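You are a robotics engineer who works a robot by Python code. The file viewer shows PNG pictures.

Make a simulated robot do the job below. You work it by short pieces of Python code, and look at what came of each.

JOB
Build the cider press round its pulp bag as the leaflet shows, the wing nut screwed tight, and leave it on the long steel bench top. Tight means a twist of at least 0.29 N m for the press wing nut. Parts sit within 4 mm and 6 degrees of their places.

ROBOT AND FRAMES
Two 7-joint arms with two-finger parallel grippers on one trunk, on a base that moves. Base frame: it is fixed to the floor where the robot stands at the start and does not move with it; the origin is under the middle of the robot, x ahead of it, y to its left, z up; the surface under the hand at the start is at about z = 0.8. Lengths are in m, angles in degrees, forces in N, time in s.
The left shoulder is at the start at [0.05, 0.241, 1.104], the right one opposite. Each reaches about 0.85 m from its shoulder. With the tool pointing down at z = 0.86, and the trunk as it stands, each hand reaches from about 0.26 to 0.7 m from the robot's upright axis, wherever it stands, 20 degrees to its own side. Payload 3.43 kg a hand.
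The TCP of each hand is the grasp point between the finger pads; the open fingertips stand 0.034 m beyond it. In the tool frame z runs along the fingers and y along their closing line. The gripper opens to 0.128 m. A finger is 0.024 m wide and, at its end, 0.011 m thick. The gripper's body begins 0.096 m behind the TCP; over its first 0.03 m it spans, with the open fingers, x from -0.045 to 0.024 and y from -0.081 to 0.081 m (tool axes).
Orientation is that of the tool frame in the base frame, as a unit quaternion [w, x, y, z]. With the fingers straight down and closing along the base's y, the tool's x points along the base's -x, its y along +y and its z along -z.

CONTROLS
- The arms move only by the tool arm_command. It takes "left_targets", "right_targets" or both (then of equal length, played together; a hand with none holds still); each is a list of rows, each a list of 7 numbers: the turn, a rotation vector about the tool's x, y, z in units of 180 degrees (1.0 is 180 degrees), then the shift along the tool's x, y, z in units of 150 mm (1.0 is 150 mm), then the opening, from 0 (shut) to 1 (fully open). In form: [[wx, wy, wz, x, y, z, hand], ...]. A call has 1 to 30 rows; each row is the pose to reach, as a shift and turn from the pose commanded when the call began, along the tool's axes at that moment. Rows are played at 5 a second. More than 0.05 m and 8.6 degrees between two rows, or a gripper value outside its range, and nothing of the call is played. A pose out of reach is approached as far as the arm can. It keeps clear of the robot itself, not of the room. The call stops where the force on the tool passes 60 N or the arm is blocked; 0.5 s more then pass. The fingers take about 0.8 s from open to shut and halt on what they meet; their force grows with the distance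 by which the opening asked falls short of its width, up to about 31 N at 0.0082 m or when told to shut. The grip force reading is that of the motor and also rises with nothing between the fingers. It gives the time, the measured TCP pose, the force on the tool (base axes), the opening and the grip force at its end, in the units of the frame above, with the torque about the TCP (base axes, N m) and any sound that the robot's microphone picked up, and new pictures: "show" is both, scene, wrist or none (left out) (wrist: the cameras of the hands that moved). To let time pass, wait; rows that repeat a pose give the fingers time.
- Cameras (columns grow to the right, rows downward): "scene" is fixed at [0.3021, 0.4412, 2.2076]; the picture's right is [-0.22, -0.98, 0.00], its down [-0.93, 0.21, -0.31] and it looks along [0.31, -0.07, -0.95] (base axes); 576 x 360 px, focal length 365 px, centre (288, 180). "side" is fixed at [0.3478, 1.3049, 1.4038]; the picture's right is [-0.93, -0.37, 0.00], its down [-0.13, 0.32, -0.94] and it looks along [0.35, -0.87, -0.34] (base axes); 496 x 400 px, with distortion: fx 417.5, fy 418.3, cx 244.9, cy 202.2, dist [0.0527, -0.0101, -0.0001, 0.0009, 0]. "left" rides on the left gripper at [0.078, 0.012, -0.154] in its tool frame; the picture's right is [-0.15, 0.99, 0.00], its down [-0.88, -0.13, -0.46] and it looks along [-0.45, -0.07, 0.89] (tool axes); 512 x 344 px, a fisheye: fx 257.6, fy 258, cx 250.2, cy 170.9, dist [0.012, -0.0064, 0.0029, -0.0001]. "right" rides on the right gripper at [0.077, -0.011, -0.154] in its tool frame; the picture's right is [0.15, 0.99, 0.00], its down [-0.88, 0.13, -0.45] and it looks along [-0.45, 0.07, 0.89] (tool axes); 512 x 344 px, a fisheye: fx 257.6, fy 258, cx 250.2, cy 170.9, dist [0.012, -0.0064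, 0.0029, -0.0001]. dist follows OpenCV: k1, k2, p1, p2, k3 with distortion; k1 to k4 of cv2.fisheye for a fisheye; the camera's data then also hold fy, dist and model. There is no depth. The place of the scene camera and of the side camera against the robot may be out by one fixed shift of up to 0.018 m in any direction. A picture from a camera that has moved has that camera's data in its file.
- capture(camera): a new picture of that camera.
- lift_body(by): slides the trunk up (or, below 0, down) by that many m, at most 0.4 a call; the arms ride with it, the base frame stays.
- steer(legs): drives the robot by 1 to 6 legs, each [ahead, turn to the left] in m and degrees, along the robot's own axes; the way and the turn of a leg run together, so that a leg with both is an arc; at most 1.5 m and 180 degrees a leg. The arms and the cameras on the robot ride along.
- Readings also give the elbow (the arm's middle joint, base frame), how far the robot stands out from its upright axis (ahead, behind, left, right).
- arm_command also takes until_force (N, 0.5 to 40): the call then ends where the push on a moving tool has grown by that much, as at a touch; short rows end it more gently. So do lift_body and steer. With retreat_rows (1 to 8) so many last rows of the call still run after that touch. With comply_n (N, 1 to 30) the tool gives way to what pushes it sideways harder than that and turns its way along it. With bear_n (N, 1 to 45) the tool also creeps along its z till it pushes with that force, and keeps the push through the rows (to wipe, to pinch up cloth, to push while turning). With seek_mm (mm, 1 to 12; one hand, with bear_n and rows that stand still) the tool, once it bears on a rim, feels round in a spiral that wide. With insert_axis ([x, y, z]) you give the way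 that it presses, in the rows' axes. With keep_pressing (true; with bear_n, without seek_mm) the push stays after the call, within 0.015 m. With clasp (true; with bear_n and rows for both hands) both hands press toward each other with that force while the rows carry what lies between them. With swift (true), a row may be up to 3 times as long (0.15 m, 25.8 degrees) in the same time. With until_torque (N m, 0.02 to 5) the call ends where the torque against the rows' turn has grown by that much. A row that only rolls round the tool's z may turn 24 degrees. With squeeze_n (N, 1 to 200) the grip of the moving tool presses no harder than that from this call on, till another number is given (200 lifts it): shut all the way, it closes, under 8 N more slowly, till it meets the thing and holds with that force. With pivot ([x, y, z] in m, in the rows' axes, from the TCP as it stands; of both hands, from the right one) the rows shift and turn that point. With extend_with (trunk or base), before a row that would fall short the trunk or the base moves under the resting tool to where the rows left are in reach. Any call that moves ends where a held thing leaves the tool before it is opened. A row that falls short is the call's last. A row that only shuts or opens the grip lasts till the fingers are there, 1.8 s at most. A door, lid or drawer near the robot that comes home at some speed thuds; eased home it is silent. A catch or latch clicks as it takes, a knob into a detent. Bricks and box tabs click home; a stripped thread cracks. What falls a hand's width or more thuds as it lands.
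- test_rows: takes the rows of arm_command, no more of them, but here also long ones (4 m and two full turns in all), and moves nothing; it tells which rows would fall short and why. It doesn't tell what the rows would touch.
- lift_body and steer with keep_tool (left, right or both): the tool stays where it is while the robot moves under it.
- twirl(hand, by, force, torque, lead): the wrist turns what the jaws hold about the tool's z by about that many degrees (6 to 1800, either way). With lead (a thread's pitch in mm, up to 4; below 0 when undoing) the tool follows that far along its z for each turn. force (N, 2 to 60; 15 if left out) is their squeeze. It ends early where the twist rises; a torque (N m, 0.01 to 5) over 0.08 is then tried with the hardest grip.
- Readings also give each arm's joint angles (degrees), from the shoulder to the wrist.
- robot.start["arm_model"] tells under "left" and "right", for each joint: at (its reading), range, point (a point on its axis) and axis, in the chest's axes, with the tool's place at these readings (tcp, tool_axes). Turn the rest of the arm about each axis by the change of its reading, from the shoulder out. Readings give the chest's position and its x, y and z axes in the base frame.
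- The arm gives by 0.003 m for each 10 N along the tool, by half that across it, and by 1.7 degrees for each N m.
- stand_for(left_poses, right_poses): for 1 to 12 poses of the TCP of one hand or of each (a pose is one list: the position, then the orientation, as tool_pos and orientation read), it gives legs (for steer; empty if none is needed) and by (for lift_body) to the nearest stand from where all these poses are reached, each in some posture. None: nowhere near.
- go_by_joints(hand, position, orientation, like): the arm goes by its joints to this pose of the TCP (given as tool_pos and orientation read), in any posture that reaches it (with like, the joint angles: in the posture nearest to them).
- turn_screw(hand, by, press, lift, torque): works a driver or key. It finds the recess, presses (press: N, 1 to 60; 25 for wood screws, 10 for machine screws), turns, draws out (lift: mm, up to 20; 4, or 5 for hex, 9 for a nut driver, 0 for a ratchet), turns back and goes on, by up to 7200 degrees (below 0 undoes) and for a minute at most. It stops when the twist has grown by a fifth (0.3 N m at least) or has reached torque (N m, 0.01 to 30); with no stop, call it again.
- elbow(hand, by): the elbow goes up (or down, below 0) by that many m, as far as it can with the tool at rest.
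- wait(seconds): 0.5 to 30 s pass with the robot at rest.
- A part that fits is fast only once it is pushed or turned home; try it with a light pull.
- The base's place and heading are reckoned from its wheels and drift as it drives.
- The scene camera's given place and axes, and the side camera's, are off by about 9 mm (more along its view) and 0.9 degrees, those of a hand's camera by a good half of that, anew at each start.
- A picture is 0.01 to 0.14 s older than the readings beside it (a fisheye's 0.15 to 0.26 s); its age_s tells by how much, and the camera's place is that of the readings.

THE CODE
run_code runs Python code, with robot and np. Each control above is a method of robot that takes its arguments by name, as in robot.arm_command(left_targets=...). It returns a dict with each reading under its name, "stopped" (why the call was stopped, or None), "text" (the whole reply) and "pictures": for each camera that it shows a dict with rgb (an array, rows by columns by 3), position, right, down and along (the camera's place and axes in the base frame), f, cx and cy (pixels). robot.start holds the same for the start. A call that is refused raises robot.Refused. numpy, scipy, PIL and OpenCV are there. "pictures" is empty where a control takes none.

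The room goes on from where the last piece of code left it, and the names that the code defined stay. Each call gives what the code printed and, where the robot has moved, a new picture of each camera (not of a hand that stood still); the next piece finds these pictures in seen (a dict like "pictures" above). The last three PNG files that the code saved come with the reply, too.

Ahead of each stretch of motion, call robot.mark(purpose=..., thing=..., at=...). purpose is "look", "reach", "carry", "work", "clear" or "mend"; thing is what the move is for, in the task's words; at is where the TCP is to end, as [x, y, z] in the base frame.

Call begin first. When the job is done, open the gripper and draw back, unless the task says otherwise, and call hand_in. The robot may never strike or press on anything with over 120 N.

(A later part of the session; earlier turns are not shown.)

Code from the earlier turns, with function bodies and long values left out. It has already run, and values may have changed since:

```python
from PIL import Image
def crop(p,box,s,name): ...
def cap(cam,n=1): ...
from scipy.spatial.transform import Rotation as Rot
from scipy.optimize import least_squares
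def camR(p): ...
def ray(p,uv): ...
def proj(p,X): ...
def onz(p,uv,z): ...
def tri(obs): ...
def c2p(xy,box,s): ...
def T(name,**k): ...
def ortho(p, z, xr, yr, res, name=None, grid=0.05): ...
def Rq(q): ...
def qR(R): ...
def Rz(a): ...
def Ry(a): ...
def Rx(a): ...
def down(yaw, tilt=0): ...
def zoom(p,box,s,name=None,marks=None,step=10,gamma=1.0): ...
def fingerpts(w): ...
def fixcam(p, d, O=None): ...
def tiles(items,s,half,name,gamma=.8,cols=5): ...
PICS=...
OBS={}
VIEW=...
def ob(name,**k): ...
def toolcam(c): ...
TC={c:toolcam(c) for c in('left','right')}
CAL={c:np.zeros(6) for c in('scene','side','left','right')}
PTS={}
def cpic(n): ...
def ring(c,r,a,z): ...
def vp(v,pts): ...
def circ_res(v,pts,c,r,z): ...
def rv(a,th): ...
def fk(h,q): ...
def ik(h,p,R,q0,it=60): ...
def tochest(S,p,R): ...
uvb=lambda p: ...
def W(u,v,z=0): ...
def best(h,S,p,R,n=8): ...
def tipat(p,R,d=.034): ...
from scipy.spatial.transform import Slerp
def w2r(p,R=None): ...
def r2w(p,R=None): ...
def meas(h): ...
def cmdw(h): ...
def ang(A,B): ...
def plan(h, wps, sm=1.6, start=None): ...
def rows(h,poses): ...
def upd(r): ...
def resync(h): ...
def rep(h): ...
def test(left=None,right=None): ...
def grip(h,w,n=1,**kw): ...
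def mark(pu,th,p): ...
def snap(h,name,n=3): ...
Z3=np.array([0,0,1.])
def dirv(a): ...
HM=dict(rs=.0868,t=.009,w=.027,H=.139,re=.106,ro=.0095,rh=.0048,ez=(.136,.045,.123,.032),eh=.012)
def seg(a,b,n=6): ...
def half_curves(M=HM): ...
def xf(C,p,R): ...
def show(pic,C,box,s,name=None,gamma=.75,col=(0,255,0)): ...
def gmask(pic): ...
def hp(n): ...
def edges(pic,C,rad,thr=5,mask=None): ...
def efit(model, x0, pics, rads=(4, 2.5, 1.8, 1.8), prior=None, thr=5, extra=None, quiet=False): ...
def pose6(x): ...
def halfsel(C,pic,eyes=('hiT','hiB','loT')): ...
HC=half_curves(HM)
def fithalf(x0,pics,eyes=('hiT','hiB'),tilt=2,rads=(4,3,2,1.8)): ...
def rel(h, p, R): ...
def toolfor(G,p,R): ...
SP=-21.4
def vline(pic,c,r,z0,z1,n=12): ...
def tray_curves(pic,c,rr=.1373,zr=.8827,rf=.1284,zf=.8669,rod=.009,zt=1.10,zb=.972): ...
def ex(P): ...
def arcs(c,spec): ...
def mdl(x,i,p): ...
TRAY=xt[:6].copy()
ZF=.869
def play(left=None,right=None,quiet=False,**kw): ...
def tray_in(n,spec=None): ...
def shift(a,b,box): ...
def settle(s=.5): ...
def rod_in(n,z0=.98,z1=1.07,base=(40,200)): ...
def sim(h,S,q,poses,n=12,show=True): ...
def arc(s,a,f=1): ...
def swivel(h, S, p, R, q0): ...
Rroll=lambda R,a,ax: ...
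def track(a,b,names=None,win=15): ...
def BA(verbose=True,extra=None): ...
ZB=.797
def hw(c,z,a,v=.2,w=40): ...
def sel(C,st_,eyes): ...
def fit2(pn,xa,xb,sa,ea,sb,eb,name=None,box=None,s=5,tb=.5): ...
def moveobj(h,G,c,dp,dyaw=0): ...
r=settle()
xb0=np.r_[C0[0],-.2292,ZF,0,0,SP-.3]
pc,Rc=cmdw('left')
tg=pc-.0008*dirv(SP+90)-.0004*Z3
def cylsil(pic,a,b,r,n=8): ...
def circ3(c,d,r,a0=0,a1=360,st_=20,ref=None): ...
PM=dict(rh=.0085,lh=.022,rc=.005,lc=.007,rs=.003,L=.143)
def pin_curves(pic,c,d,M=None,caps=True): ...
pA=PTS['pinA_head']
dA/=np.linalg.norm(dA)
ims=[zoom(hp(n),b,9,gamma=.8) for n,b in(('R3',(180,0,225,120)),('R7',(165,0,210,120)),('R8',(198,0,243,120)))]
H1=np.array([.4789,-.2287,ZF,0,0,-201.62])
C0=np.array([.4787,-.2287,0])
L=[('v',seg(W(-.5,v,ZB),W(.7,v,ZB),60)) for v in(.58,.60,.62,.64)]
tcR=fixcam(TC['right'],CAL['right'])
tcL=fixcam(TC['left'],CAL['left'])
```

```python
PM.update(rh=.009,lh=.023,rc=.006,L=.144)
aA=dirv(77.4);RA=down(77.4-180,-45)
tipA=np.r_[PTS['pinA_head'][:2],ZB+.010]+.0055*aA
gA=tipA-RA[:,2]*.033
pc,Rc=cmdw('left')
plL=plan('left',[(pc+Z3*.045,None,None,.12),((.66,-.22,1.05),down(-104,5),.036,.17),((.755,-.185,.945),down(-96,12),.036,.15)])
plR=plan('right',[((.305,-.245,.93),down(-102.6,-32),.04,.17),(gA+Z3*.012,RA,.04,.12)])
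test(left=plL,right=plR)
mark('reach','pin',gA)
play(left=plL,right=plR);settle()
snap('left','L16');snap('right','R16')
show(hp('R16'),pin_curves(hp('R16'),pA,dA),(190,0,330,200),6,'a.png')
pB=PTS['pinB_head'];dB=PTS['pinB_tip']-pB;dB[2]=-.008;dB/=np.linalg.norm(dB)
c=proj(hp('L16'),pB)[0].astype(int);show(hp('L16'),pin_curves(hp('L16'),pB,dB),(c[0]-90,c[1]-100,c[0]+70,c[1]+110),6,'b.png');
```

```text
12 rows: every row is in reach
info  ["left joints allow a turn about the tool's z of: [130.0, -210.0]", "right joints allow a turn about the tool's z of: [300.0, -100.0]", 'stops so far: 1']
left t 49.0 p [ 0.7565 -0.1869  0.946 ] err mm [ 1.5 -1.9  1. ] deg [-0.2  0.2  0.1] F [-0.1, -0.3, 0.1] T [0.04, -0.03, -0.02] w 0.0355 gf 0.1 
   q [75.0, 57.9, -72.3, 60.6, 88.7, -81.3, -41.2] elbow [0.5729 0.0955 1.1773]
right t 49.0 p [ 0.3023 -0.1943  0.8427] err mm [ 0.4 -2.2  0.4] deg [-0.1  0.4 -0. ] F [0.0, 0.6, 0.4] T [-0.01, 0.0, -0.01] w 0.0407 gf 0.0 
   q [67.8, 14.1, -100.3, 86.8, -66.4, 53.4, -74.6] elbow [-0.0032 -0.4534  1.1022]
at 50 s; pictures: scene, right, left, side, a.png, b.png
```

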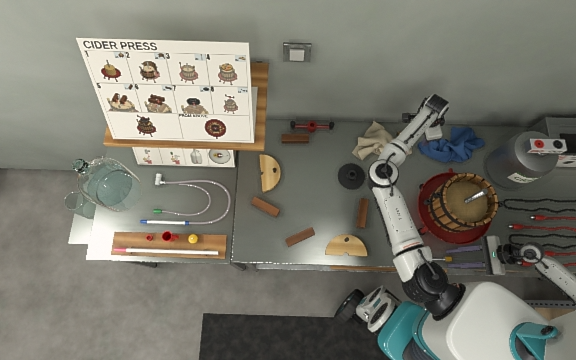

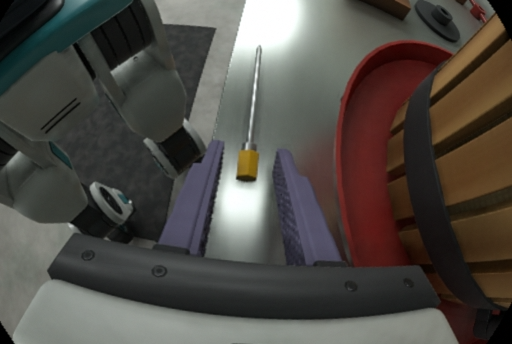

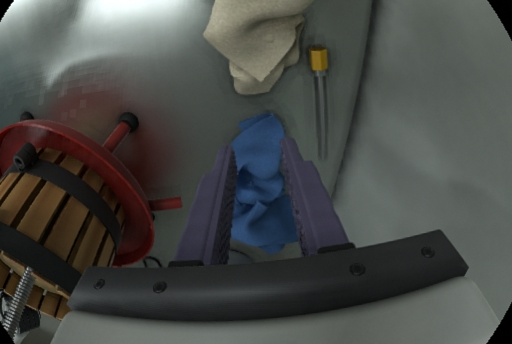

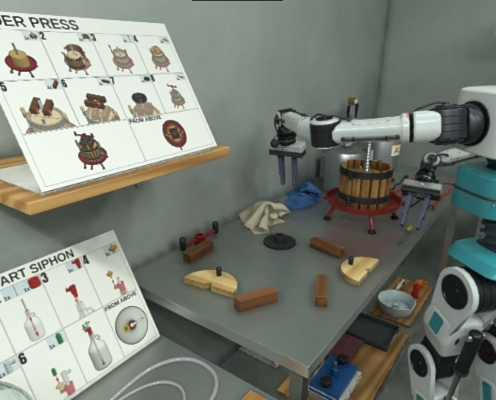

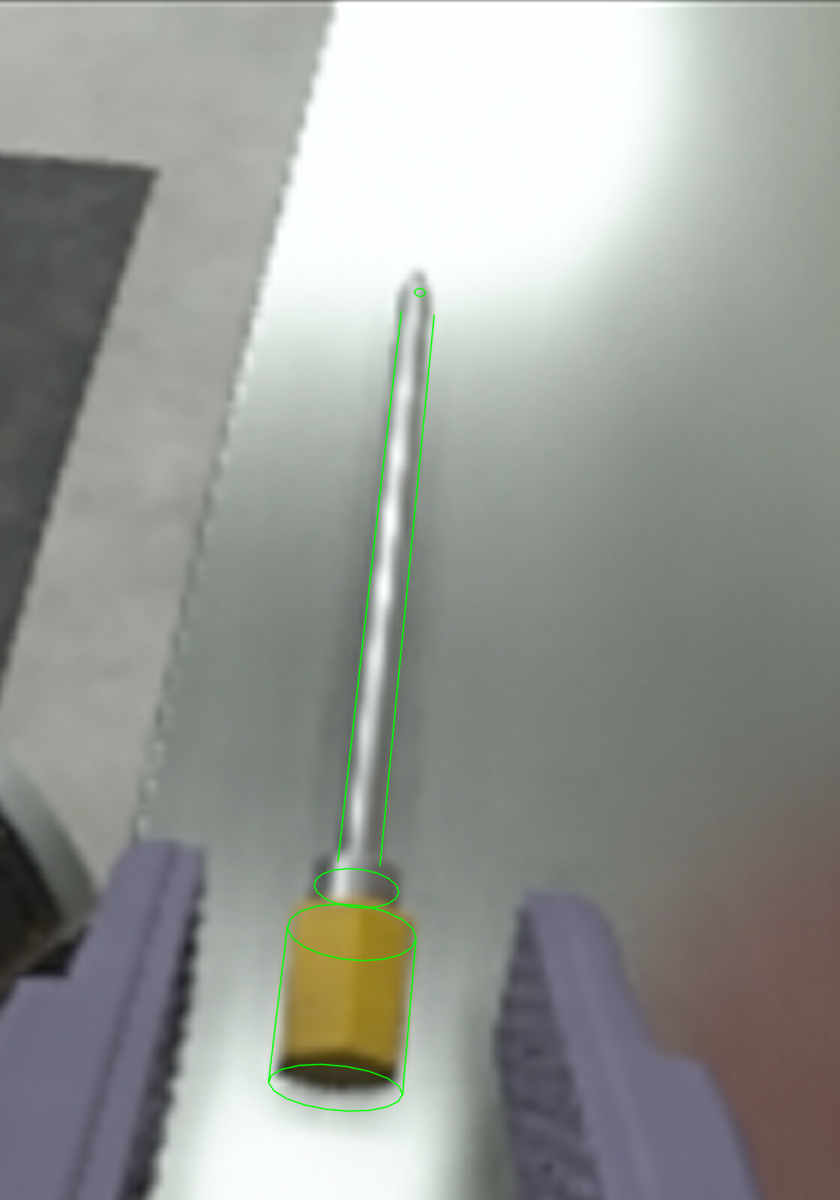

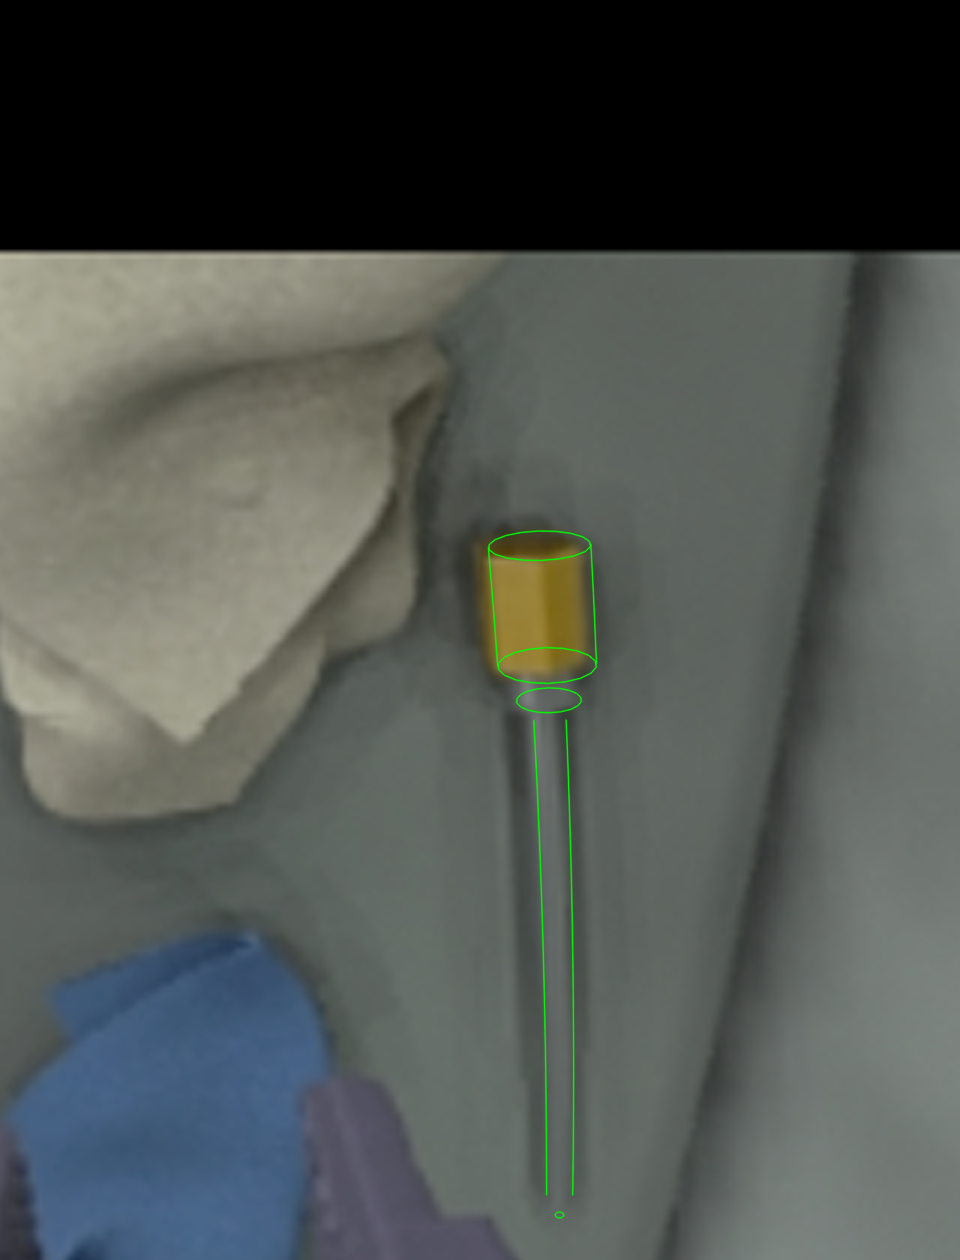

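```python
gA2=gA+.002*aA
mark('reach','pin',gA2)
r=play(right=plan('right',[(gA2,None,None,.025)],sm=.8),until_force=4)
grip('right',0)
snap('right','R17');zoom(hp('R17'),(200,10,300,210),7,'a.png',gamma=.8);
```

```text
STOP stopped in row 4 (right hand): the force on the tool changed by as much as was asked; the commanded pose now lies on the row's line, as far along as the tool got ["right joints allow a turn about the tool's z of: [300.0, -100.0]", 'stops so far: 1']
right t 51.0 p [ 0.302  -0.1914  0.8326] err mm [-0.3 -0.8 -0.2] deg [-0.1  0.4 -0. ] F [-0.5, -0.7, 0.8] T [-0.01, -0.02, 0.02] w 0.0407 gf 0.0 
   q [66.7, 13.8, -100.7, 86.0, -66.9, 52.9, -75.3] elbow [-0.0052 -0.4509  1.0923]
info  ['left_mean force: [-0.13, 0.07, -0.09]', 'right_mean force: [0.34, 0.1, 0.13]', "right joints allow a turn about the tool's z of: [300.0, -100.0]", 'stops so far: 1']
right t 51.8 p [ 0.302  -0.1913  0.8326] err mm [-0.3 -0.7 -0.2] deg [-0.1  0.4 -0. ] F [0.4, -0.2, -0.6] T [-0.02, 0.02, -0.06] w 0.0177 gf 31.3 
   q [66.7, 13.8, -100.7, 86.0, -66.9, 52.9, -75.3] elbow [-0.0052 -0.4509  1.0923]
at 52 s; pictures: scene, right, side, a.png
```

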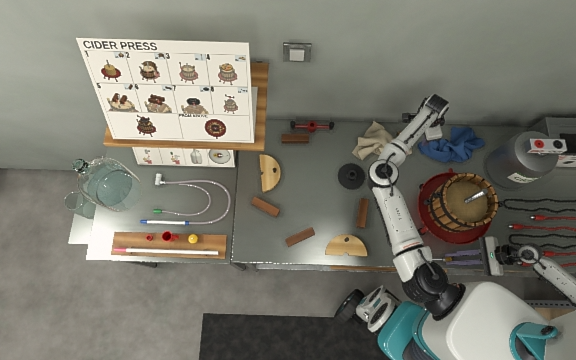

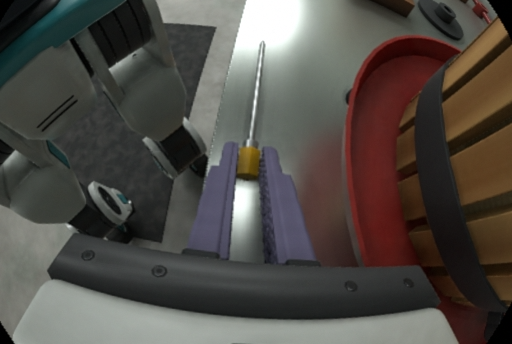

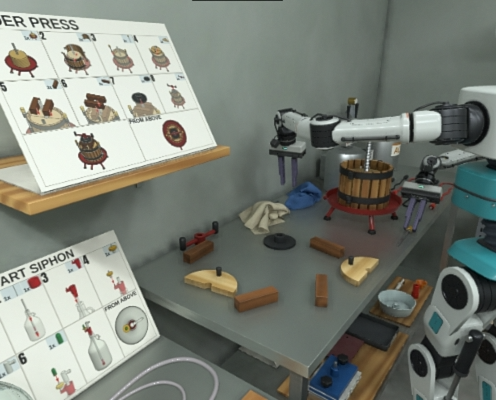

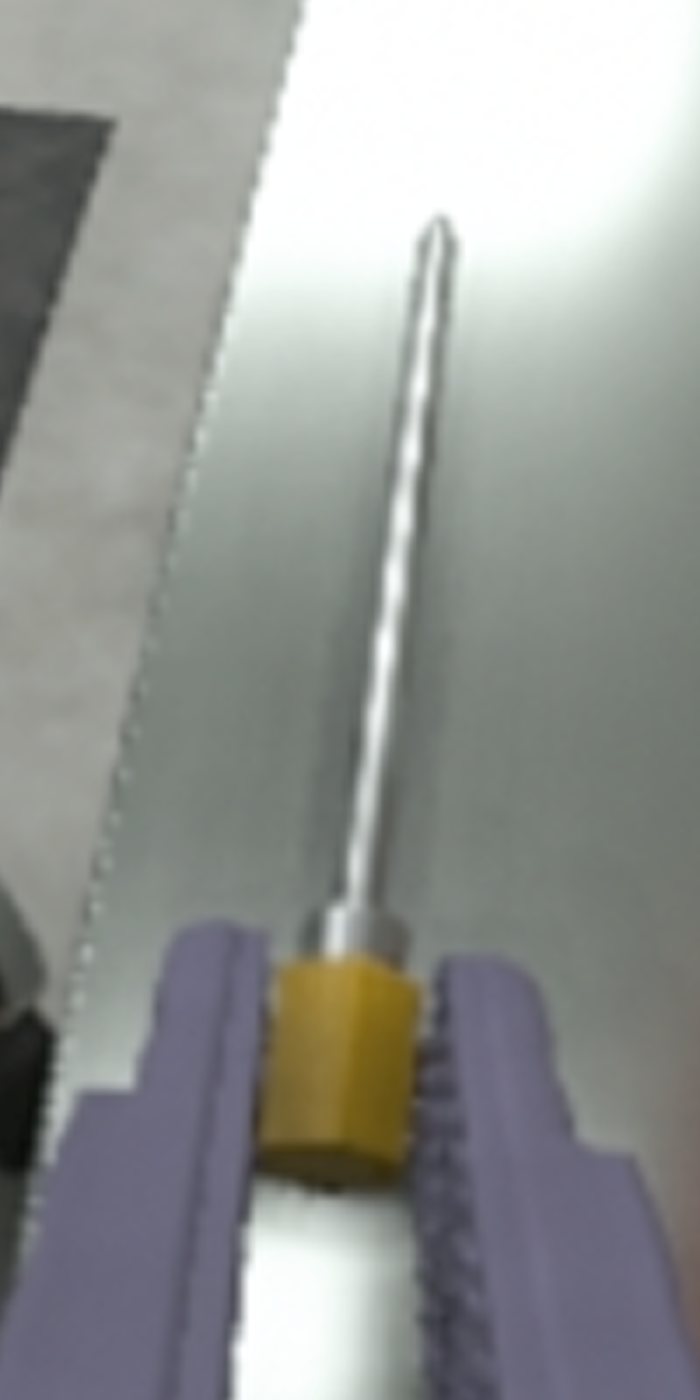

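```python
VIEW.update(R16a=('R16',(190,0),6),R17a=('R17',(200,10),7),L12a=('L12',(40,15),5),L12w=('L12',(300,0),5),R12b=('R12',(270,0),5))
c=proj(hp('L16'),pB)[0].astype(int);VIEW['L16b']=('L16',(c[0]-90,c[1]-100),6)
ob('pinA_head',R16a=(345,990));ob('pinA_tip',R16a=(418,270));ob('pinB_head',L16b=(530,607));ob('pinB_tip',L16b=(548,1222),L12w=(456,241))
ob('rod_top',L12a=(183,1172),R12b=(1077,755));ob('rod_base',L12a=(508,738),R12b=(603,490))
def virt(pn,x,prefix,staves,eyes):
    p,R=pose6(x);P={'s%d'%i:HM['rs']*dirv((i-4)*20)+Z3*HM['H'] for i in staves}
    E={'hiT':(0,-.106,HM['ez'][0]),'hiB':(0,-.106,HM['ez'][1]),'loT':(0,.106,HM['ez'][2])};P.update({e:np.array(E[e]) for e in eyes})
    for n,X in P.items(): OBS.setdefault(prefix+n,{})[pn]=proj(cpic(pn),p+R@X)[0]
for pn,stv,ey in(('R7',(0,2,4,6),('hiT','hiB')),('R8',(0,2,4,6,8),('loT',)),('R12',(2,4,6,8),('loT',)),('L12',(0,2,4,8),('hiT',)),('L15',(0,2,4,8),('hiT','hiB'))):
    x=efit(lambda x,i,p:sel(xf(HC,*pose6(x)),range(9),ey),H1,[hp(pn)],rads=(3,2,1.6),prior=[.004]*3+[1,1,2]);virt(pn,x,'H1',stv,ey)
items=[(n,hp('L16'),proj(hp('L16'),PTS[n])[0]) for n in('foot1','foot2')]+[('eye',hp('L16'),proj(hp('L16'),H1[:3]+Rz(H1[5])@[0,-.106,.045])[0]),('disc',hp('R16'),proj(hp('R16'),PTS['disc_hub'])[0]),('foot1',hp('R17'),proj(hp('R17'),PTS['foot1'])[0])]
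tiles(items,10,14,'a.png');print([i[2] for i in items])
def box_curves(c,yaw,L,Wd,H,z0,pic):
    R=Rz(yaw);V=lambda i,j,k:np.array([c[0],c[1],z0])+R@np.array([i*L/2,j*Wd/2,k*H]);cam=R.T@(pic['position']-np.array([c[0],c[1],z0]))
    vis={('x',1):cam[0]>L/2,('x',-1):cam[0]<-L/2,('y',1):cam[1]>Wd/2,('y',-1):cam[1]<-Wd/2};C=[]
    for s in(1,-1):
        C+=[('tl',seg(V(-1,s,1),V(1,s,1),20)),('te',seg(V(s,-1,1),V(s,1,1),7))]
        if vis['y',s]: C.append(('bl',seg(V(-1,s,0),V(1,s,0),20)))
        if vis['x',s]: C.append(('be',seg(V(s,-1,0),V(s,1,0),7)))
        for t in(1,-1):
            if vis['x',s] or vis['y',t]: C.append(('v',seg(V(s,t,0),V(s,t,1),5)))
    return C
xB1=efit(lambda x,i,p:box_curves(x[:2],x[2],*x[3:7],p),[.546,.091,-24,.112,.028,.03,.797],[hp(n) for n in('R1','R2','L8','L10')],rads=(4,3,2,1.6),prior=[.004,.004,3,.003,.002,.002,.003])
xB2=efit(lambda x,i,p:box_curves(x[:2],x[2],*x[3:7],p),[.511,.3487,102,.112,.028,.03,.797],[hp(n) for n in('L0','L8','R0')],rads=(3,2,1.6),prior=[.004,.004,3,.003,.002,.002,.003])
q=onz(hp('L8'),[c2p(u,(200,0),5) for u in[(740,453),(686,535),(992,632),(948,702)]],.827);d=q[2:].mean(0)-q[:2].mean(0)
xB3=efit(lambda x,i,p:box_curves(x[:2],x[2],*x[3:7],p),np.r_[q.mean(0)[:2],np.degrees(np.arctan2(d[1],d[0])),.112,.028,.03,.797],[hp(n) for n in('L8','L10','R0')],rads=(3,2,1.6),prior=[.004,.004,3,.003,.002,.002,.003])
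```

```text
edges [224] rms 0.58 x [   0.4782   -0.2273    0.8683    0.1011    0.098  -201.6496] sig [0.0003 0.0002 0.0002 0.0898 0.109  0.0618]
edges [208] rms 0.5 x [   0.4784   -0.2298    0.8695   -0.3395   -0.1012 -201.6904] sig [0.0006 0.0003 0.0002 0.114  0.223  0.0581]
edges [199] rms 0.48 x [   0.4786   -0.23      0.8692   -0.2757    0.0754 -201.6868] sig [0.0006 0.0003 0.0002 0.1142 0.2329 0.0577]
edges [216] rms 0.53 x [   0.4786   -0.2287    0.8676   -0.2857   -0.189  -201.618 ] sig [0.0008 0.0003 0.0004 0.1984 0.2385 0.176 ]
edges [246] rms 0.64 x [   0.4791   -0.2274    0.8689    0.3258    0.0439 -201.8051] sig [0.0002 0.0002 0.0002 0.0964 0.0911 0.0782]
[array([ 27.7524, 119.1607]), array([129.791 , 122.0864]), array([ 18.9494, 160.3826]), array([445.3052,  13.2877]), array([359.2741, 101.3384])]
edges [87, 87, 87, 77] rms 0.61 x [  0.5465   0.0922 -24.2035   0.112    0.0292   0.029    0.7963] sig [0.0001 0.0001 0.1523 0.0002 0.0002 0.0003 0.0003]
edges [77, 50, 87] rms 0.42 x [  0.5109   0.3473 101.6457   0.1106   0.0288   0.0288   0.7977] sig [0.0001 0.0002 0.1864 0.0004 0.0002 0.0006 0.0006]
edges [64, 87, 87] rms 0.51 x [ 0.6539  0.4524 49.0501  0.1111  0.029   0.0309  0.7958] sig [0.0001 0.0003 0.145  0.0004 0.0002 0.0006 0.0006]
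at 52 s; pictures: a.png
```

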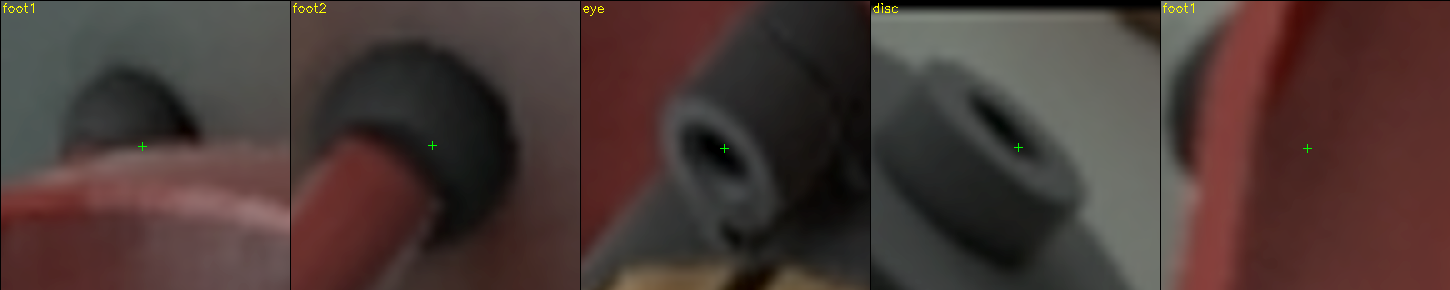

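```python
OBS['foot2']['L16']=np.array([129.79-1.6,122.09-.2]);OBS['H1hiB']['L16']=np.array([18.95-.9,160.38+.3]);OBS['disc_hub']['R16']=np.array([445.3-1.4,13.29-2.3])
OBS['b2_d'].pop('L9',None)
exo2=ex
def ex(P):
    z=np.mean([P[n][2] for n in('b2_a','b2_b','b2_c','b2_d','b1_a','b1_b')])
    zs=np.array([P['H1s%d'%i][2] for i in(0,2,4,6,8)])
    return np.r_[exo2(P),(z-.829)/.0005,(zs-1.0095)/.001,(P['H1hiT']-P['H1hiB'])[:2]/.0005]
BA(False,extra=ex)
for n in PTS:
    if n[:2] in('H1','pi','ro','di','nu','p1','p2'): print(n,PTS[n])
```

```text
cost 124 n 607 finger [-0.0008 -0.0031]
scene [-0.0011 -0.0051  0.0049 -0.0097  0.0023  0.0071] [0.0045 0.0047 0.0029 0.0032 0.0032 0.0019]
side [-0.0054  0.0001 -0.0071  0.0007  0.0116  0.0042] [0.003  0.0032 0.003  0.0028 0.0023 0.0022]
left [-0.0032 -0.0036  0.0018 -0.0059 -0.0115 -0.0025] [0.0005 0.0005 0.0006 0.0018 0.0018 0.0014]
right [ 0.0011 -0.0043 -0.0008 -0.0025  0.0008  0.0074] [0.0004 0.0004 0.0006 0.0016 0.0017 0.0015]
{0: array([0., 0., 0.]), 1: array([-0.0005, -0.0004,  0.0027])} [0.0006 0.0009 0.0016]
  L0 [-0.      0.0001  0.0001 -0.0001  0.0013  0.0001]
  R0 [-0.0006 -0.0009 -0.0003  0.0016 -0.0013  0.001 ]
  R1 [-0.0001 -0.0003 -0.0007 -0.0001 -0.0005  0.0009]
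  R3 [ 0.0002 -0.0007 -0.0002  0.0026  0.0002 -0.002 ]
  L3 [ 0.0001  0.0001 -0.0001  0.0001  0.001  -0.0008]
  R7 [ 0.0002  0.0006  0.     -0.001   0.0007  0.001 ]
  L8 [-0.0003  0.     -0.0002  0.0015 -0.0017 -0.0008]
  R8 [ 0.0008 -0.0009 -0.0002  0.0024  0.0002 -0.001 ]
  L9 [-0.0002  0.0002 -0.0009 -0.0004 -0.0036 -0.0009]
  R9 [ 0.0001  0.0003 -0.0002  0.0017  0.0008 -0.0012]
  L12 [-0.     -0.0001 -0.0002 -0.0023 -0.0004 -0.0003]
  R12 [-0.0001 -0.0012  0.0005 -0.0007 -0.0007 -0.0016]
  L15 [-0.0003  0.0003  0.0005 -0.0012  0.0003  0.0002]
  L16 [ 0.0007  0.     -0.0002 -0.0002  0.0022  0.0003]
  R16 [-0.0001  0.0005  0.0003 -0.0018  0.0017  0.0024]
p2_knob [0.7902 0.3852 0.8397] {'L0': [0.1, 1.3]}
disc_hub [0.7035 0.0877 0.8271] {'R0': [0.2, -1.3]}
rod_top [ 0.4781 -0.2286  1.1036] {'R0': [-1.2, -0.2]}
b2_c [0.5089 0.2908 0.8292] {'R0': [-0.4, 1.2]}
pinA_head [ 0.3063 -0.1743  0.8108]
pinA_tip [ 0.3378 -0.0332  0.8002]
pinB_head [ 0.834  -0.1617  0.811 ]
pinB_tip [ 0.8236 -0.3039  0.8059]
p1_knob [0.4599 0.1818 0.8398]
p2_knob [0.7902 0.3852 0.8397]
p1_cA [0.3866 0.1202 0.8167]
p1_cB [0.4272 0.2723 0.8162]
p2_cA [0.7181 0.4498 0.8165]
p2_cB [0.8749 0.4304 0.8166]
disc_hub [0.7035 0.0877 0.8271]
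nut [0.95   0.191  0.8327]
nut_kL [0.9681 0.2698 0.8511]
nut_kR [0.9275 0.1156 0.8511]
rod_top [ 0.4781 -0.2286  1.1036]
rod_base [ 0.4779 -0.2284  0.9786]
H1s0 [ 0.4964 -0.1432  1.0095]
H1s2 [ 0.4374 -0.1518  1.0093]
H1s4 [ 0.3979 -0.1962  1.0094]
H1s6 [ 0.3962 -0.2557  1.0095]
H1hiT [ 0.5179 -0.1298  1.0063]
H1hiB [ 0.5179 -0.1297  0.9158]
H1s8 [ 0.4331 -0.3022  1.0097]
H1loT [ 0.4622 -0.3653  0.9419]
at 52 s; pictures: none, as the robot has not moved
```

```python
ZB=.8;ZF=.8705;TRAY[3]+=.0015;TRAY[5]+=.0015
C0=np.array([.4784,-.2285,0]);H1=np.array([.4786,-.2285,ZF,0,0,-201.65]);H2=np.array([.4782,-.2286,ZF,0,0,-21.65])
def tcam(h,n):
    q=fixcam(TC[h],CAL[h]);q['rgb']=PICS[n]['p']['rgb'];q['hand']=h;q.pop('_f',None);return q
tc=tcam('right','R17');pt,Rt=cmdw('right');pt=pt.copy();pt[2]=.8325
uv_tip=c2p((440,213),(200,10),7);uv_rear=c2p((331,1163),(200,10),7);uv_col=c2p((357,925),(200,10),7)
def pin_dir(x): return np.array([np.sin(np.radians(x[3]))*np.cos(np.radians(x[4])),np.sin(np.radians(x[4])),np.cos(np.radians(x[3]))*np.cos(np.radians(x[4]))])
def f(x):
    c=x[:3];d=pin_dir(x);L=x[5]
    return np.r_[(proj(tc,c+L*d)[0]-uv_tip)/.4,(proj(tc,c-.011*d)[0]-uv_rear)/.5,(proj(tc,c+.0185*d)[0]-uv_col)/1.,c[1]/.0005,((pt+Rt@c)[2]-.810)/.001,((pt+Rt@(c+L*d))[2]-.8025)/.001,(L-.1445)/.001]
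o=least_squares(f,[-.003,0,.03,42,0,.144],x_scale=[.001]*3+[1,1,.001]);print(o.x,o.fun.round(1));PA=o.x.copy();PM['L']=PA[5];PM['lh']=.022
show(tc,pin_curves(tc,PA[:3],pin_dir(PA)),(200,10,300,210),5,'a.png')
def pin_tool(PX,yaw,tip):
    # tool pose that hangs the pin straight down with its tip at tip; the fingers lean toward heading yaw
    d=pin_dir(PX);R=down(yaw,PX[3]);w=R@d;ax=np.cross(w,-Z3);R=Rot.from_rotvec(ax).as_matrix()@R
    return np.array(tip)-R@(PX[:3]+PX[5]*d),R
eR=H2[:3]+Rz(H2[5])@[0,-.106,HM['ez'][0]];eL=H1[:3]+Rz(H1[5])@[0,-.106,HM['ez'][0]];print(eR,eL)
p1,R1=pin_tool(PA,-15,eR+Z3*.010)
pc,Rc=cmdw('right')
sl=Slerp([0,1],Rot.from_matrix([Rc,R1]));print(ang(Rc,R1),Rot.from_matrix(Rc.T@R1).as_rotvec(degrees=True))
pl=plan('right',[(pc+[0,-.01,.05],None,None,.15),((.30,-.30,1.06),sl(.4).as_matrix(),None,.2),(p1+[-.06,-.01,.025],sl(.85).as_matrix(),None,.2),(p1+[-.01,0,.015],R1,None,.15),(p1,R1,None,.06)])
for p,R,g in pl:
    X=seg(p+R@PA[:3],p+R@(PA[:3]+PA[5]*pin_dir(PA)),10);rr=np.linalg.norm(X[:,:2]-C0[:2],axis=1)
    print(p.round(3),'tip',X[-1].round(3),'r',rr[-1].round(3),'wrist',(p-R[:,2]*.236).round(3))
test(right=pl);
```

```text
[-0.0033  0.      0.0284 41.8397  0.5635  0.1442] [ 0.  -0.2 -0.1  0.2  0.1 -0.1  0.1  0.1 -0.3 -0.3]
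[ 0.4391 -0.3271  1.0063] [ 0.5177 -0.13    1.0063]
117.07028709051816 [  3.1061 -68.4386 -94.9313]
[ 0.302 -0.192  0.842] tip [ 0.339 -0.035  0.812] r 0.239 wrist [ 0.266 -0.355  1.009]
[ 0.302 -0.198  0.867] tip [ 0.339 -0.04   0.836] r 0.235 wrist [ 0.266 -0.36   1.034]
[ 0.302 -0.208  0.896] tip [ 0.334 -0.051  0.859] r 0.229 wrist [ 0.268 -0.365  1.069]
[ 0.302 -0.224  0.925] tip [ 0.324 -0.069  0.876] r 0.222 wrist [ 0.269 -0.367  1.11 ]
[ 0.301 -0.241  0.955] tip [ 0.314 -0.089  0.892] r 0.216 wrist [ 0.269 -0.369  1.15 ]
[ 0.301 -0.257  0.984] tip [ 0.306 -0.111  0.908] r 0.209 wrist [ 0.267 -0.369  1.189]
[ 0.301 -0.274  1.013] tip [ 0.298 -0.136  0.924] r 0.203 wrist [ 0.263 -0.369  1.226]
[ 0.3   -0.29   1.042] tip [ 0.293 -0.161  0.94 ] r 0.197 wrist [ 0.258 -0.368  1.261]
[ 0.304 -0.301  1.068] tip [ 0.293 -0.183  0.954] r 0.191 wrist [ 0.254 -0.362  1.291]
[ 0.312 -0.307  1.09 ] tip [ 0.298 -0.201  0.965] r 0.182 wrist [ 0.254 -0.351  1.314]
[ 0.321 -0.311  1.111] tip [ 0.306 -0.219  0.976] r 0.172 wrist [ 0.253 -0.34   1.336]
[ 0.329 -0.316  1.133] tip [ 0.316 -0.238  0.988] r 0.163 wrist [ 0.251 -0.329  1.355]
[ 0.338 -0.32   1.154] tip [ 0.327 -0.257  1.002] r 0.154 wrist [ 0.248 -0.32   1.372]
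[ 0.347 -0.325  1.175] tip [ 0.34  -0.277  1.018] r 0.147 wrist [ 0.244 -0.312  1.387]
[ 0.356 -0.329  1.195] tip [ 0.355 -0.296  1.033] r 0.141 wrist [ 0.24  -0.306  1.399]
[ 0.372 -0.329  1.201] tip [ 0.379 -0.311  1.038] r 0.129 wrist [ 0.243 -0.296  1.396]
[ 0.394 -0.324  1.197] tip [ 0.408 -0.321  1.033] r 0.116 wrist [ 0.251 -0.285  1.381]
[ 0.41  -0.322  1.191] tip [ 0.429 -0.326  1.027] r 0.109 wrist [ 0.259 -0.28   1.367]
[ 0.416 -0.321  1.183] tip [ 0.437 -0.327  1.019] r 0.107 wrist [ 0.265 -0.279  1.358]
[ 0.418 -0.321  1.18 ] tip [ 0.439 -0.327  1.016] r 0.106 wrist [ 0.267 -0.279  1.355]
20 rows: every row is in reach
at 52 s; pictures: scene, side, a.png
```

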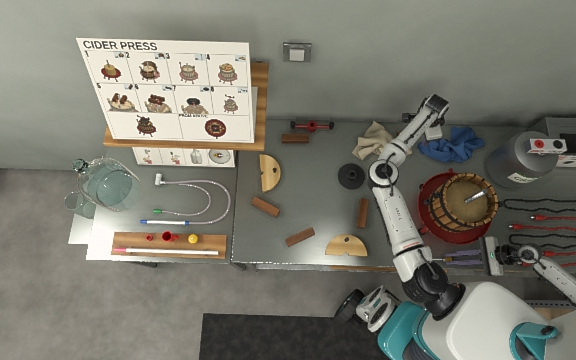

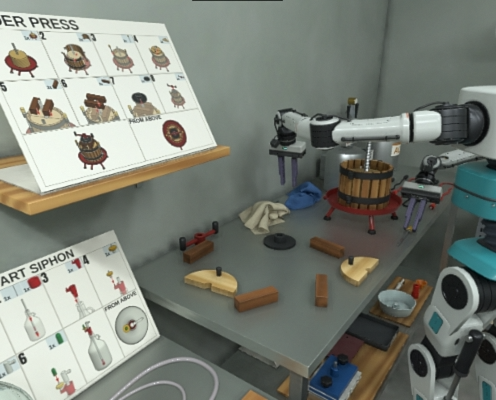

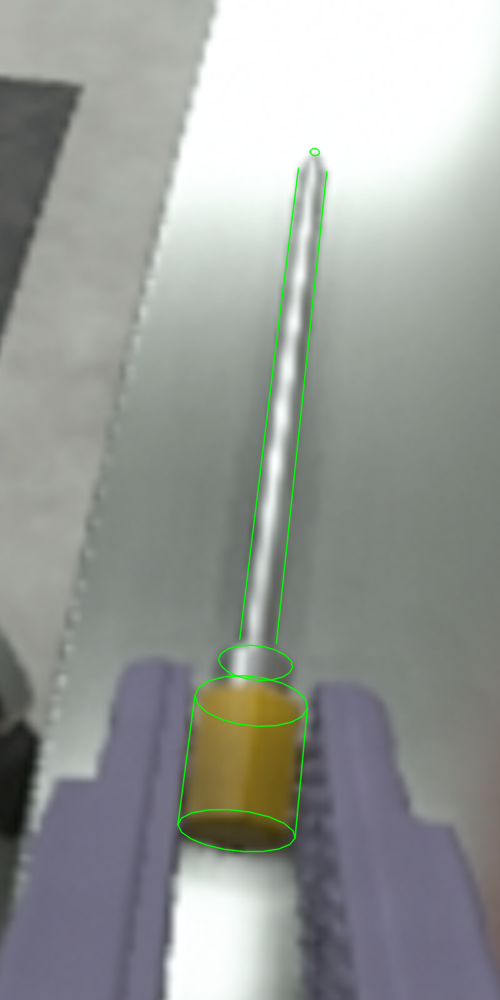

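```python
mark('carry','pin',p1)
play(right=pl);settle();snap('right','R18');snap('left','L18')
tc=tcam('right','R18');show(tc,pin_curves(tc,PA[:3],pin_dir(PA)),(200,0,320,200),6,'a.png')
show(hp('R18'),xf(HC,*pose6(H1))+xf(HC,*pose6(H2)),(220,0,460,160),6,'b.png');
```

```text
info  ["right joints allow a turn about the tool's z of: [320.0, -50.0]", 'stops so far: 1']
right t 56.1 p [ 0.418  -0.3204  1.1784] err mm [-0.5  1.1 -1.1] deg [-0.   0.  -0.3] F [-0.2, -0.8, -0.2] T [0.01, -0.01, -0.02] w 0.0177 gf 31.0 
   q [112.7, 10.1, -88.0, 100.4, -102.0, 67.8, -121.2] elbow [ 0.015  -0.4425  1.3399]
at 57 s; pictures: scene, right, side, a.png, b.png
```

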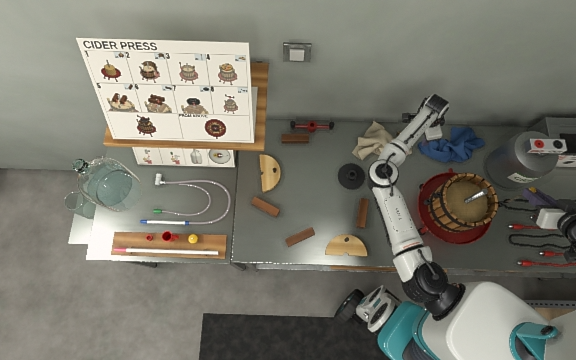

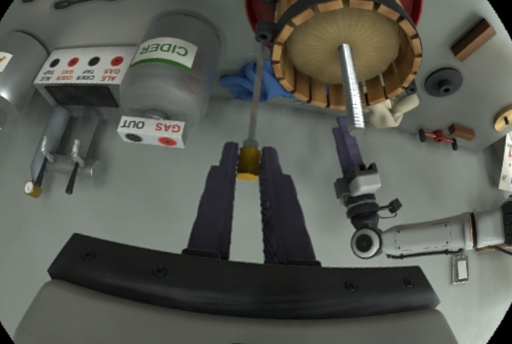

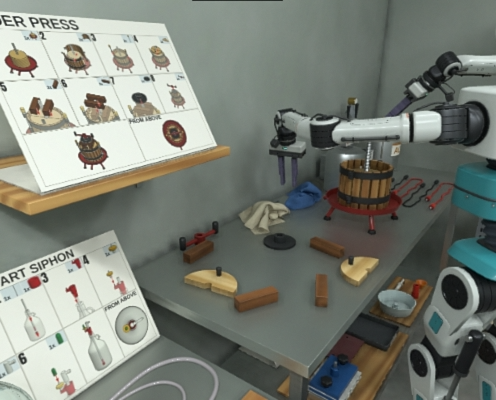

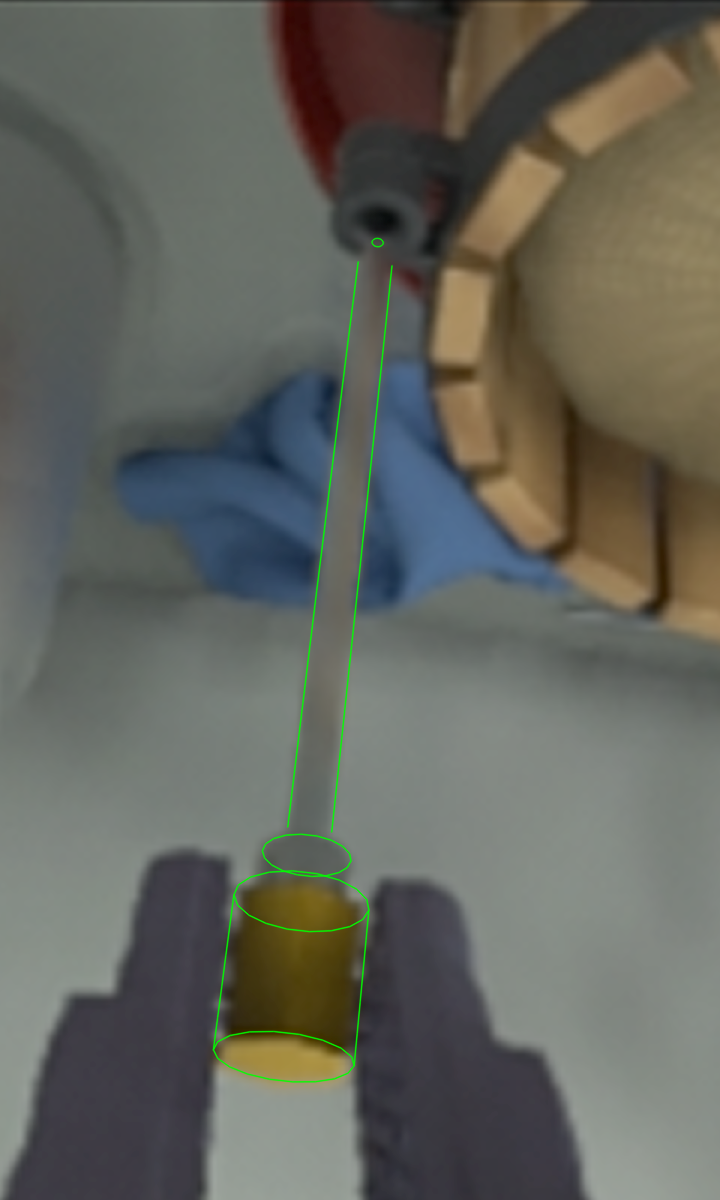

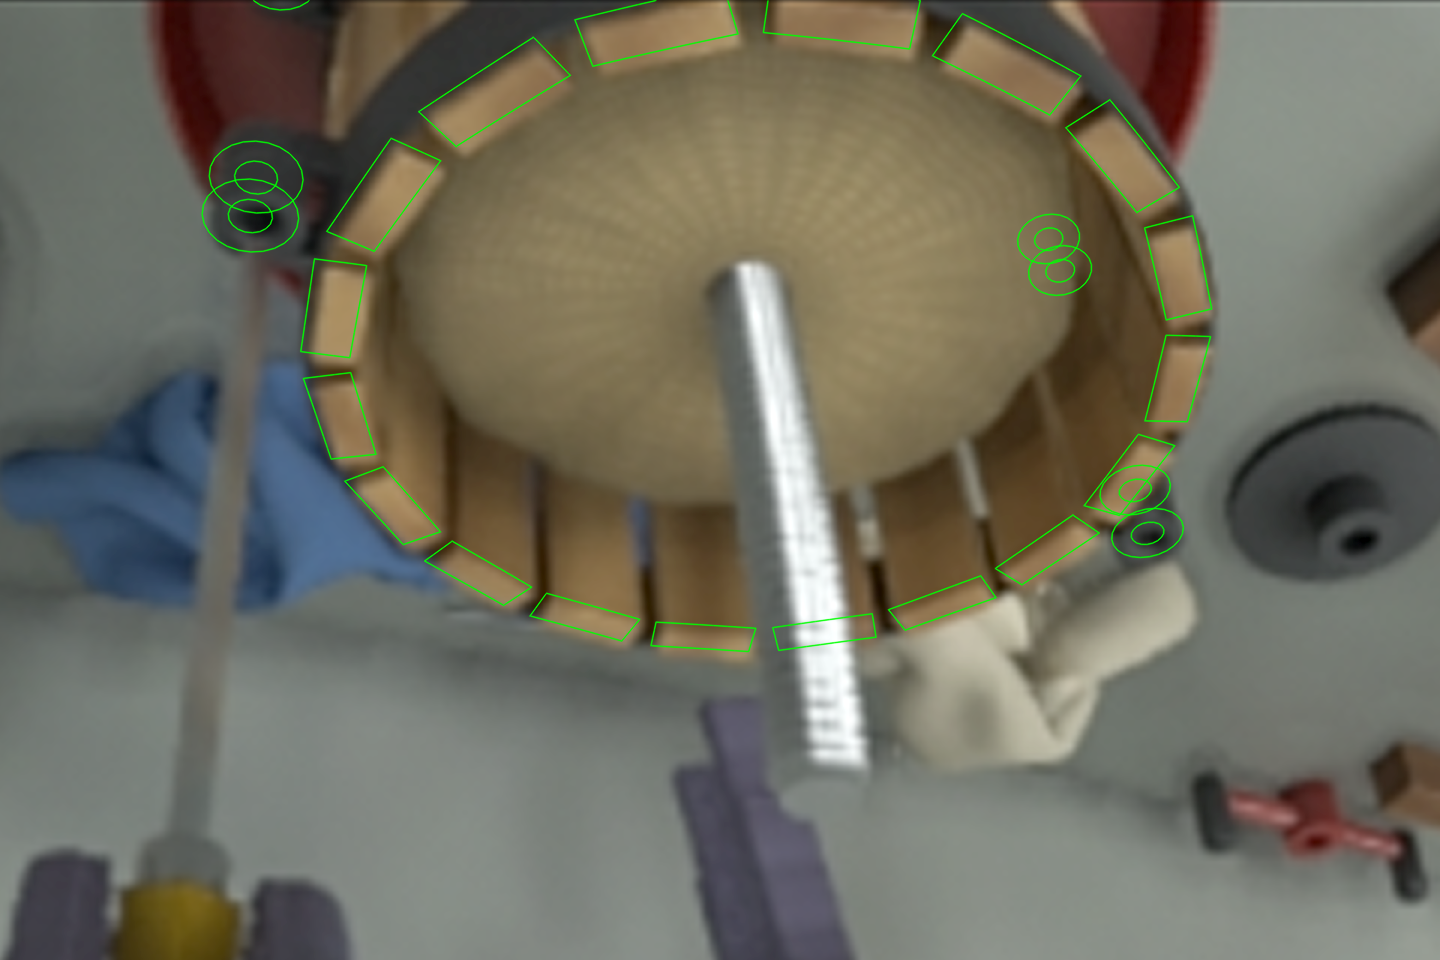

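```python
def toolpose_of(n):
    h=PICS[n]['cam'];p=cpic(n);tc=fixcam(TC[h],CAL[h]);R=camR(p).T@camR(tc);return p['position']-R@tc['position'],R
def basket_in(n,s1=range(9),e1=(),s2=range(9),e2=(),rads=(3,2,1.6,1.6),zs=.002,name=None,box=None,s=6):
    def m(x,i,p):
        Z=Rz(x[3]);o=C0+x[:3]
        return xf(sel(xf(HC,H1[:3]-C0,Rz(H1[5])),s1,e1)+sel(xf(HC,H2[:3]-C0,Rz(H2[5])),s2,e2),o,Z)
    x=efit(m,np.zeros(4),[hp(n)],rads=rads,prior=[.003,.003,zs,.5])
    if name: show(hp(n),m(x,0,0),box,s,name)
    return x
x=basket_in('R18',e2=('hiT',),name='a.png',box=(220,0,460,160))
tp,tR=toolpose_of('R18');tip=tp+tR@(PA[:3]+PA[5]*pin_dir(PA));d=tR@pin_dir(PA)
e=C0+x[:3]+Rz(x[3])@(eR-C0);print('tip-eye mm',((tip-e)*1e3).round(1),'pin dir',d)
print('eye by pixel',(onz(hp('R18'),c2p((375,218),(200,0),6),e[2])[0]-e)*1e3)
errA=tip-e
```

```text
edges [355] rms 0.5 x [ 0.0018  0.0012  0.0006 -0.0059] sig [0.0001 0.0001 0.0002 0.0518]
tip-eye mm [-2.4  0.9  8.3] pin dir [-0.0002  0.0008 -1.    ]
eye by pixel [-1.5741 -0.2259  0.    ]
at 57 s; pictures: a.png
```

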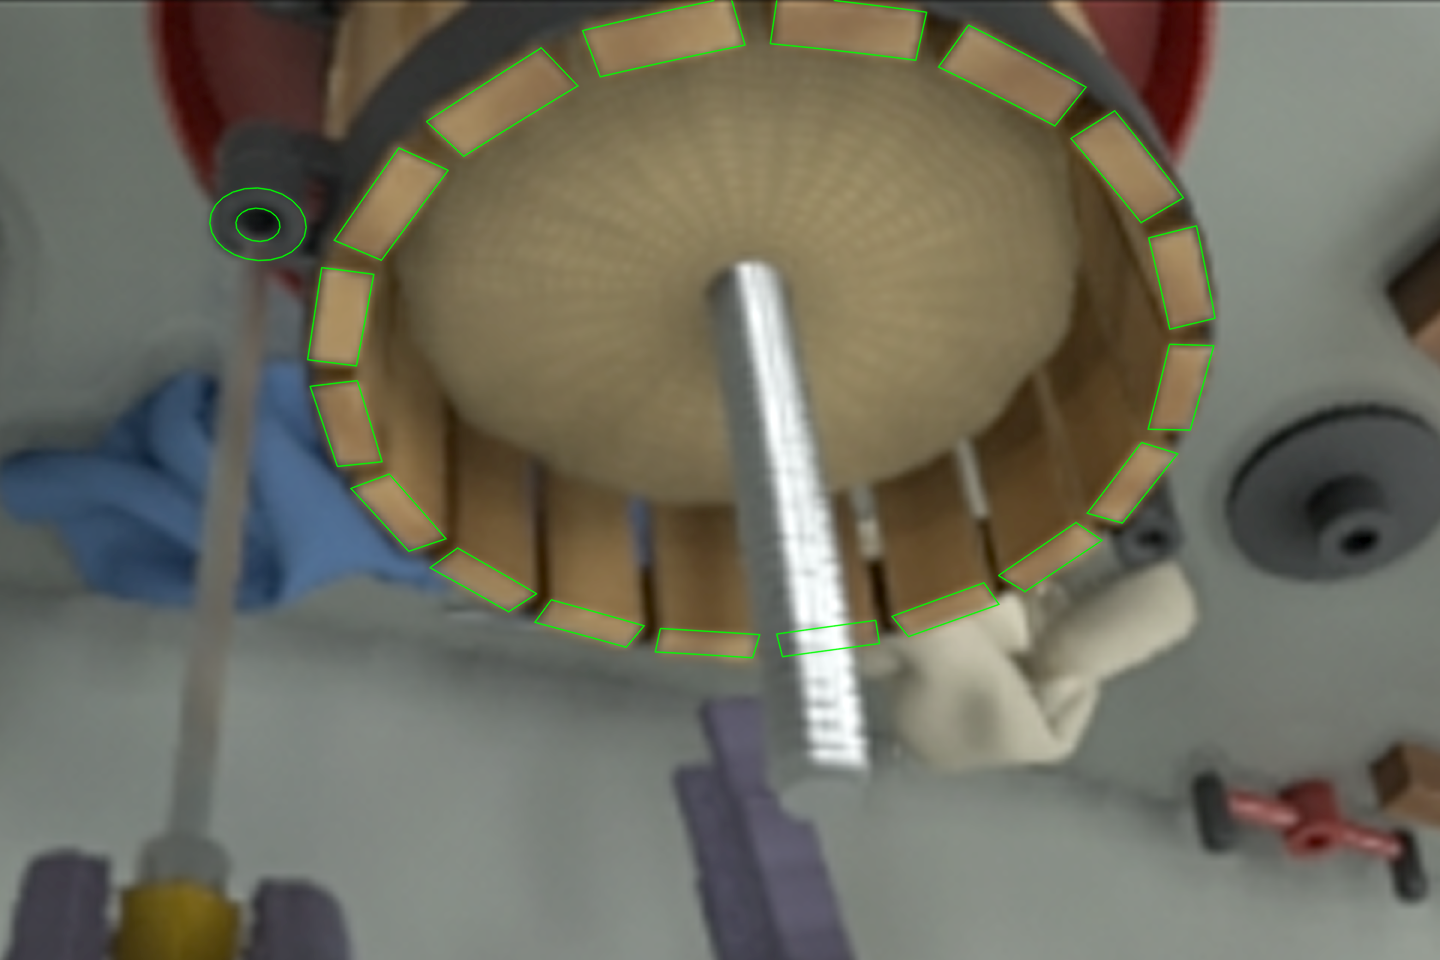

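```python
pc,Rc=cmdw('right');dxy=np.array([.0016,-.001,0])
tg=pc+dxy-Z3*(.0083+.1245)
mark('work','pin',tg)
r=play(right=plan('right',[(pc+dxy-Z3*.004,None,None,.02),(tg,None,None,.03)],sm=.6),until_force=3.5)
print('left to go',(meas('right')[0]-tg)*1e3)
snap('right','R19');tc=tcam('right','R19');show(tc,pin_curves(tc,PA[:3],pin_dir(PA)),(190,0,350,200),6,'a.png');
```

```text
STOP stopped in row 21 (right hand): the force on the tool changed by as much as was asked; the commanded pose now lies on the row's line, as far along as the tool got ["right joints allow a turn about the tool's z of: [330.0, -80.0]", 'stops so far: 1']
right t 61.9 p [ 0.4207 -0.3226  1.0744] err mm [ 0.6 -0.2 -0.1] deg [0.1 0.1 0.2] F [-0.6, -0.6, 0.5] T [0.03, -0.02, 0.02] w 0.0175 gf 30.7 
   q [103.2, 9.9, -96.9, 105.3, -117.2, 61.6, -112.8] elbow [ 0.0289 -0.4563  1.2855]
left to go [ 0.6169 -0.1918 27.6601]
at 62 s; pictures: scene, right, side, a.png
```

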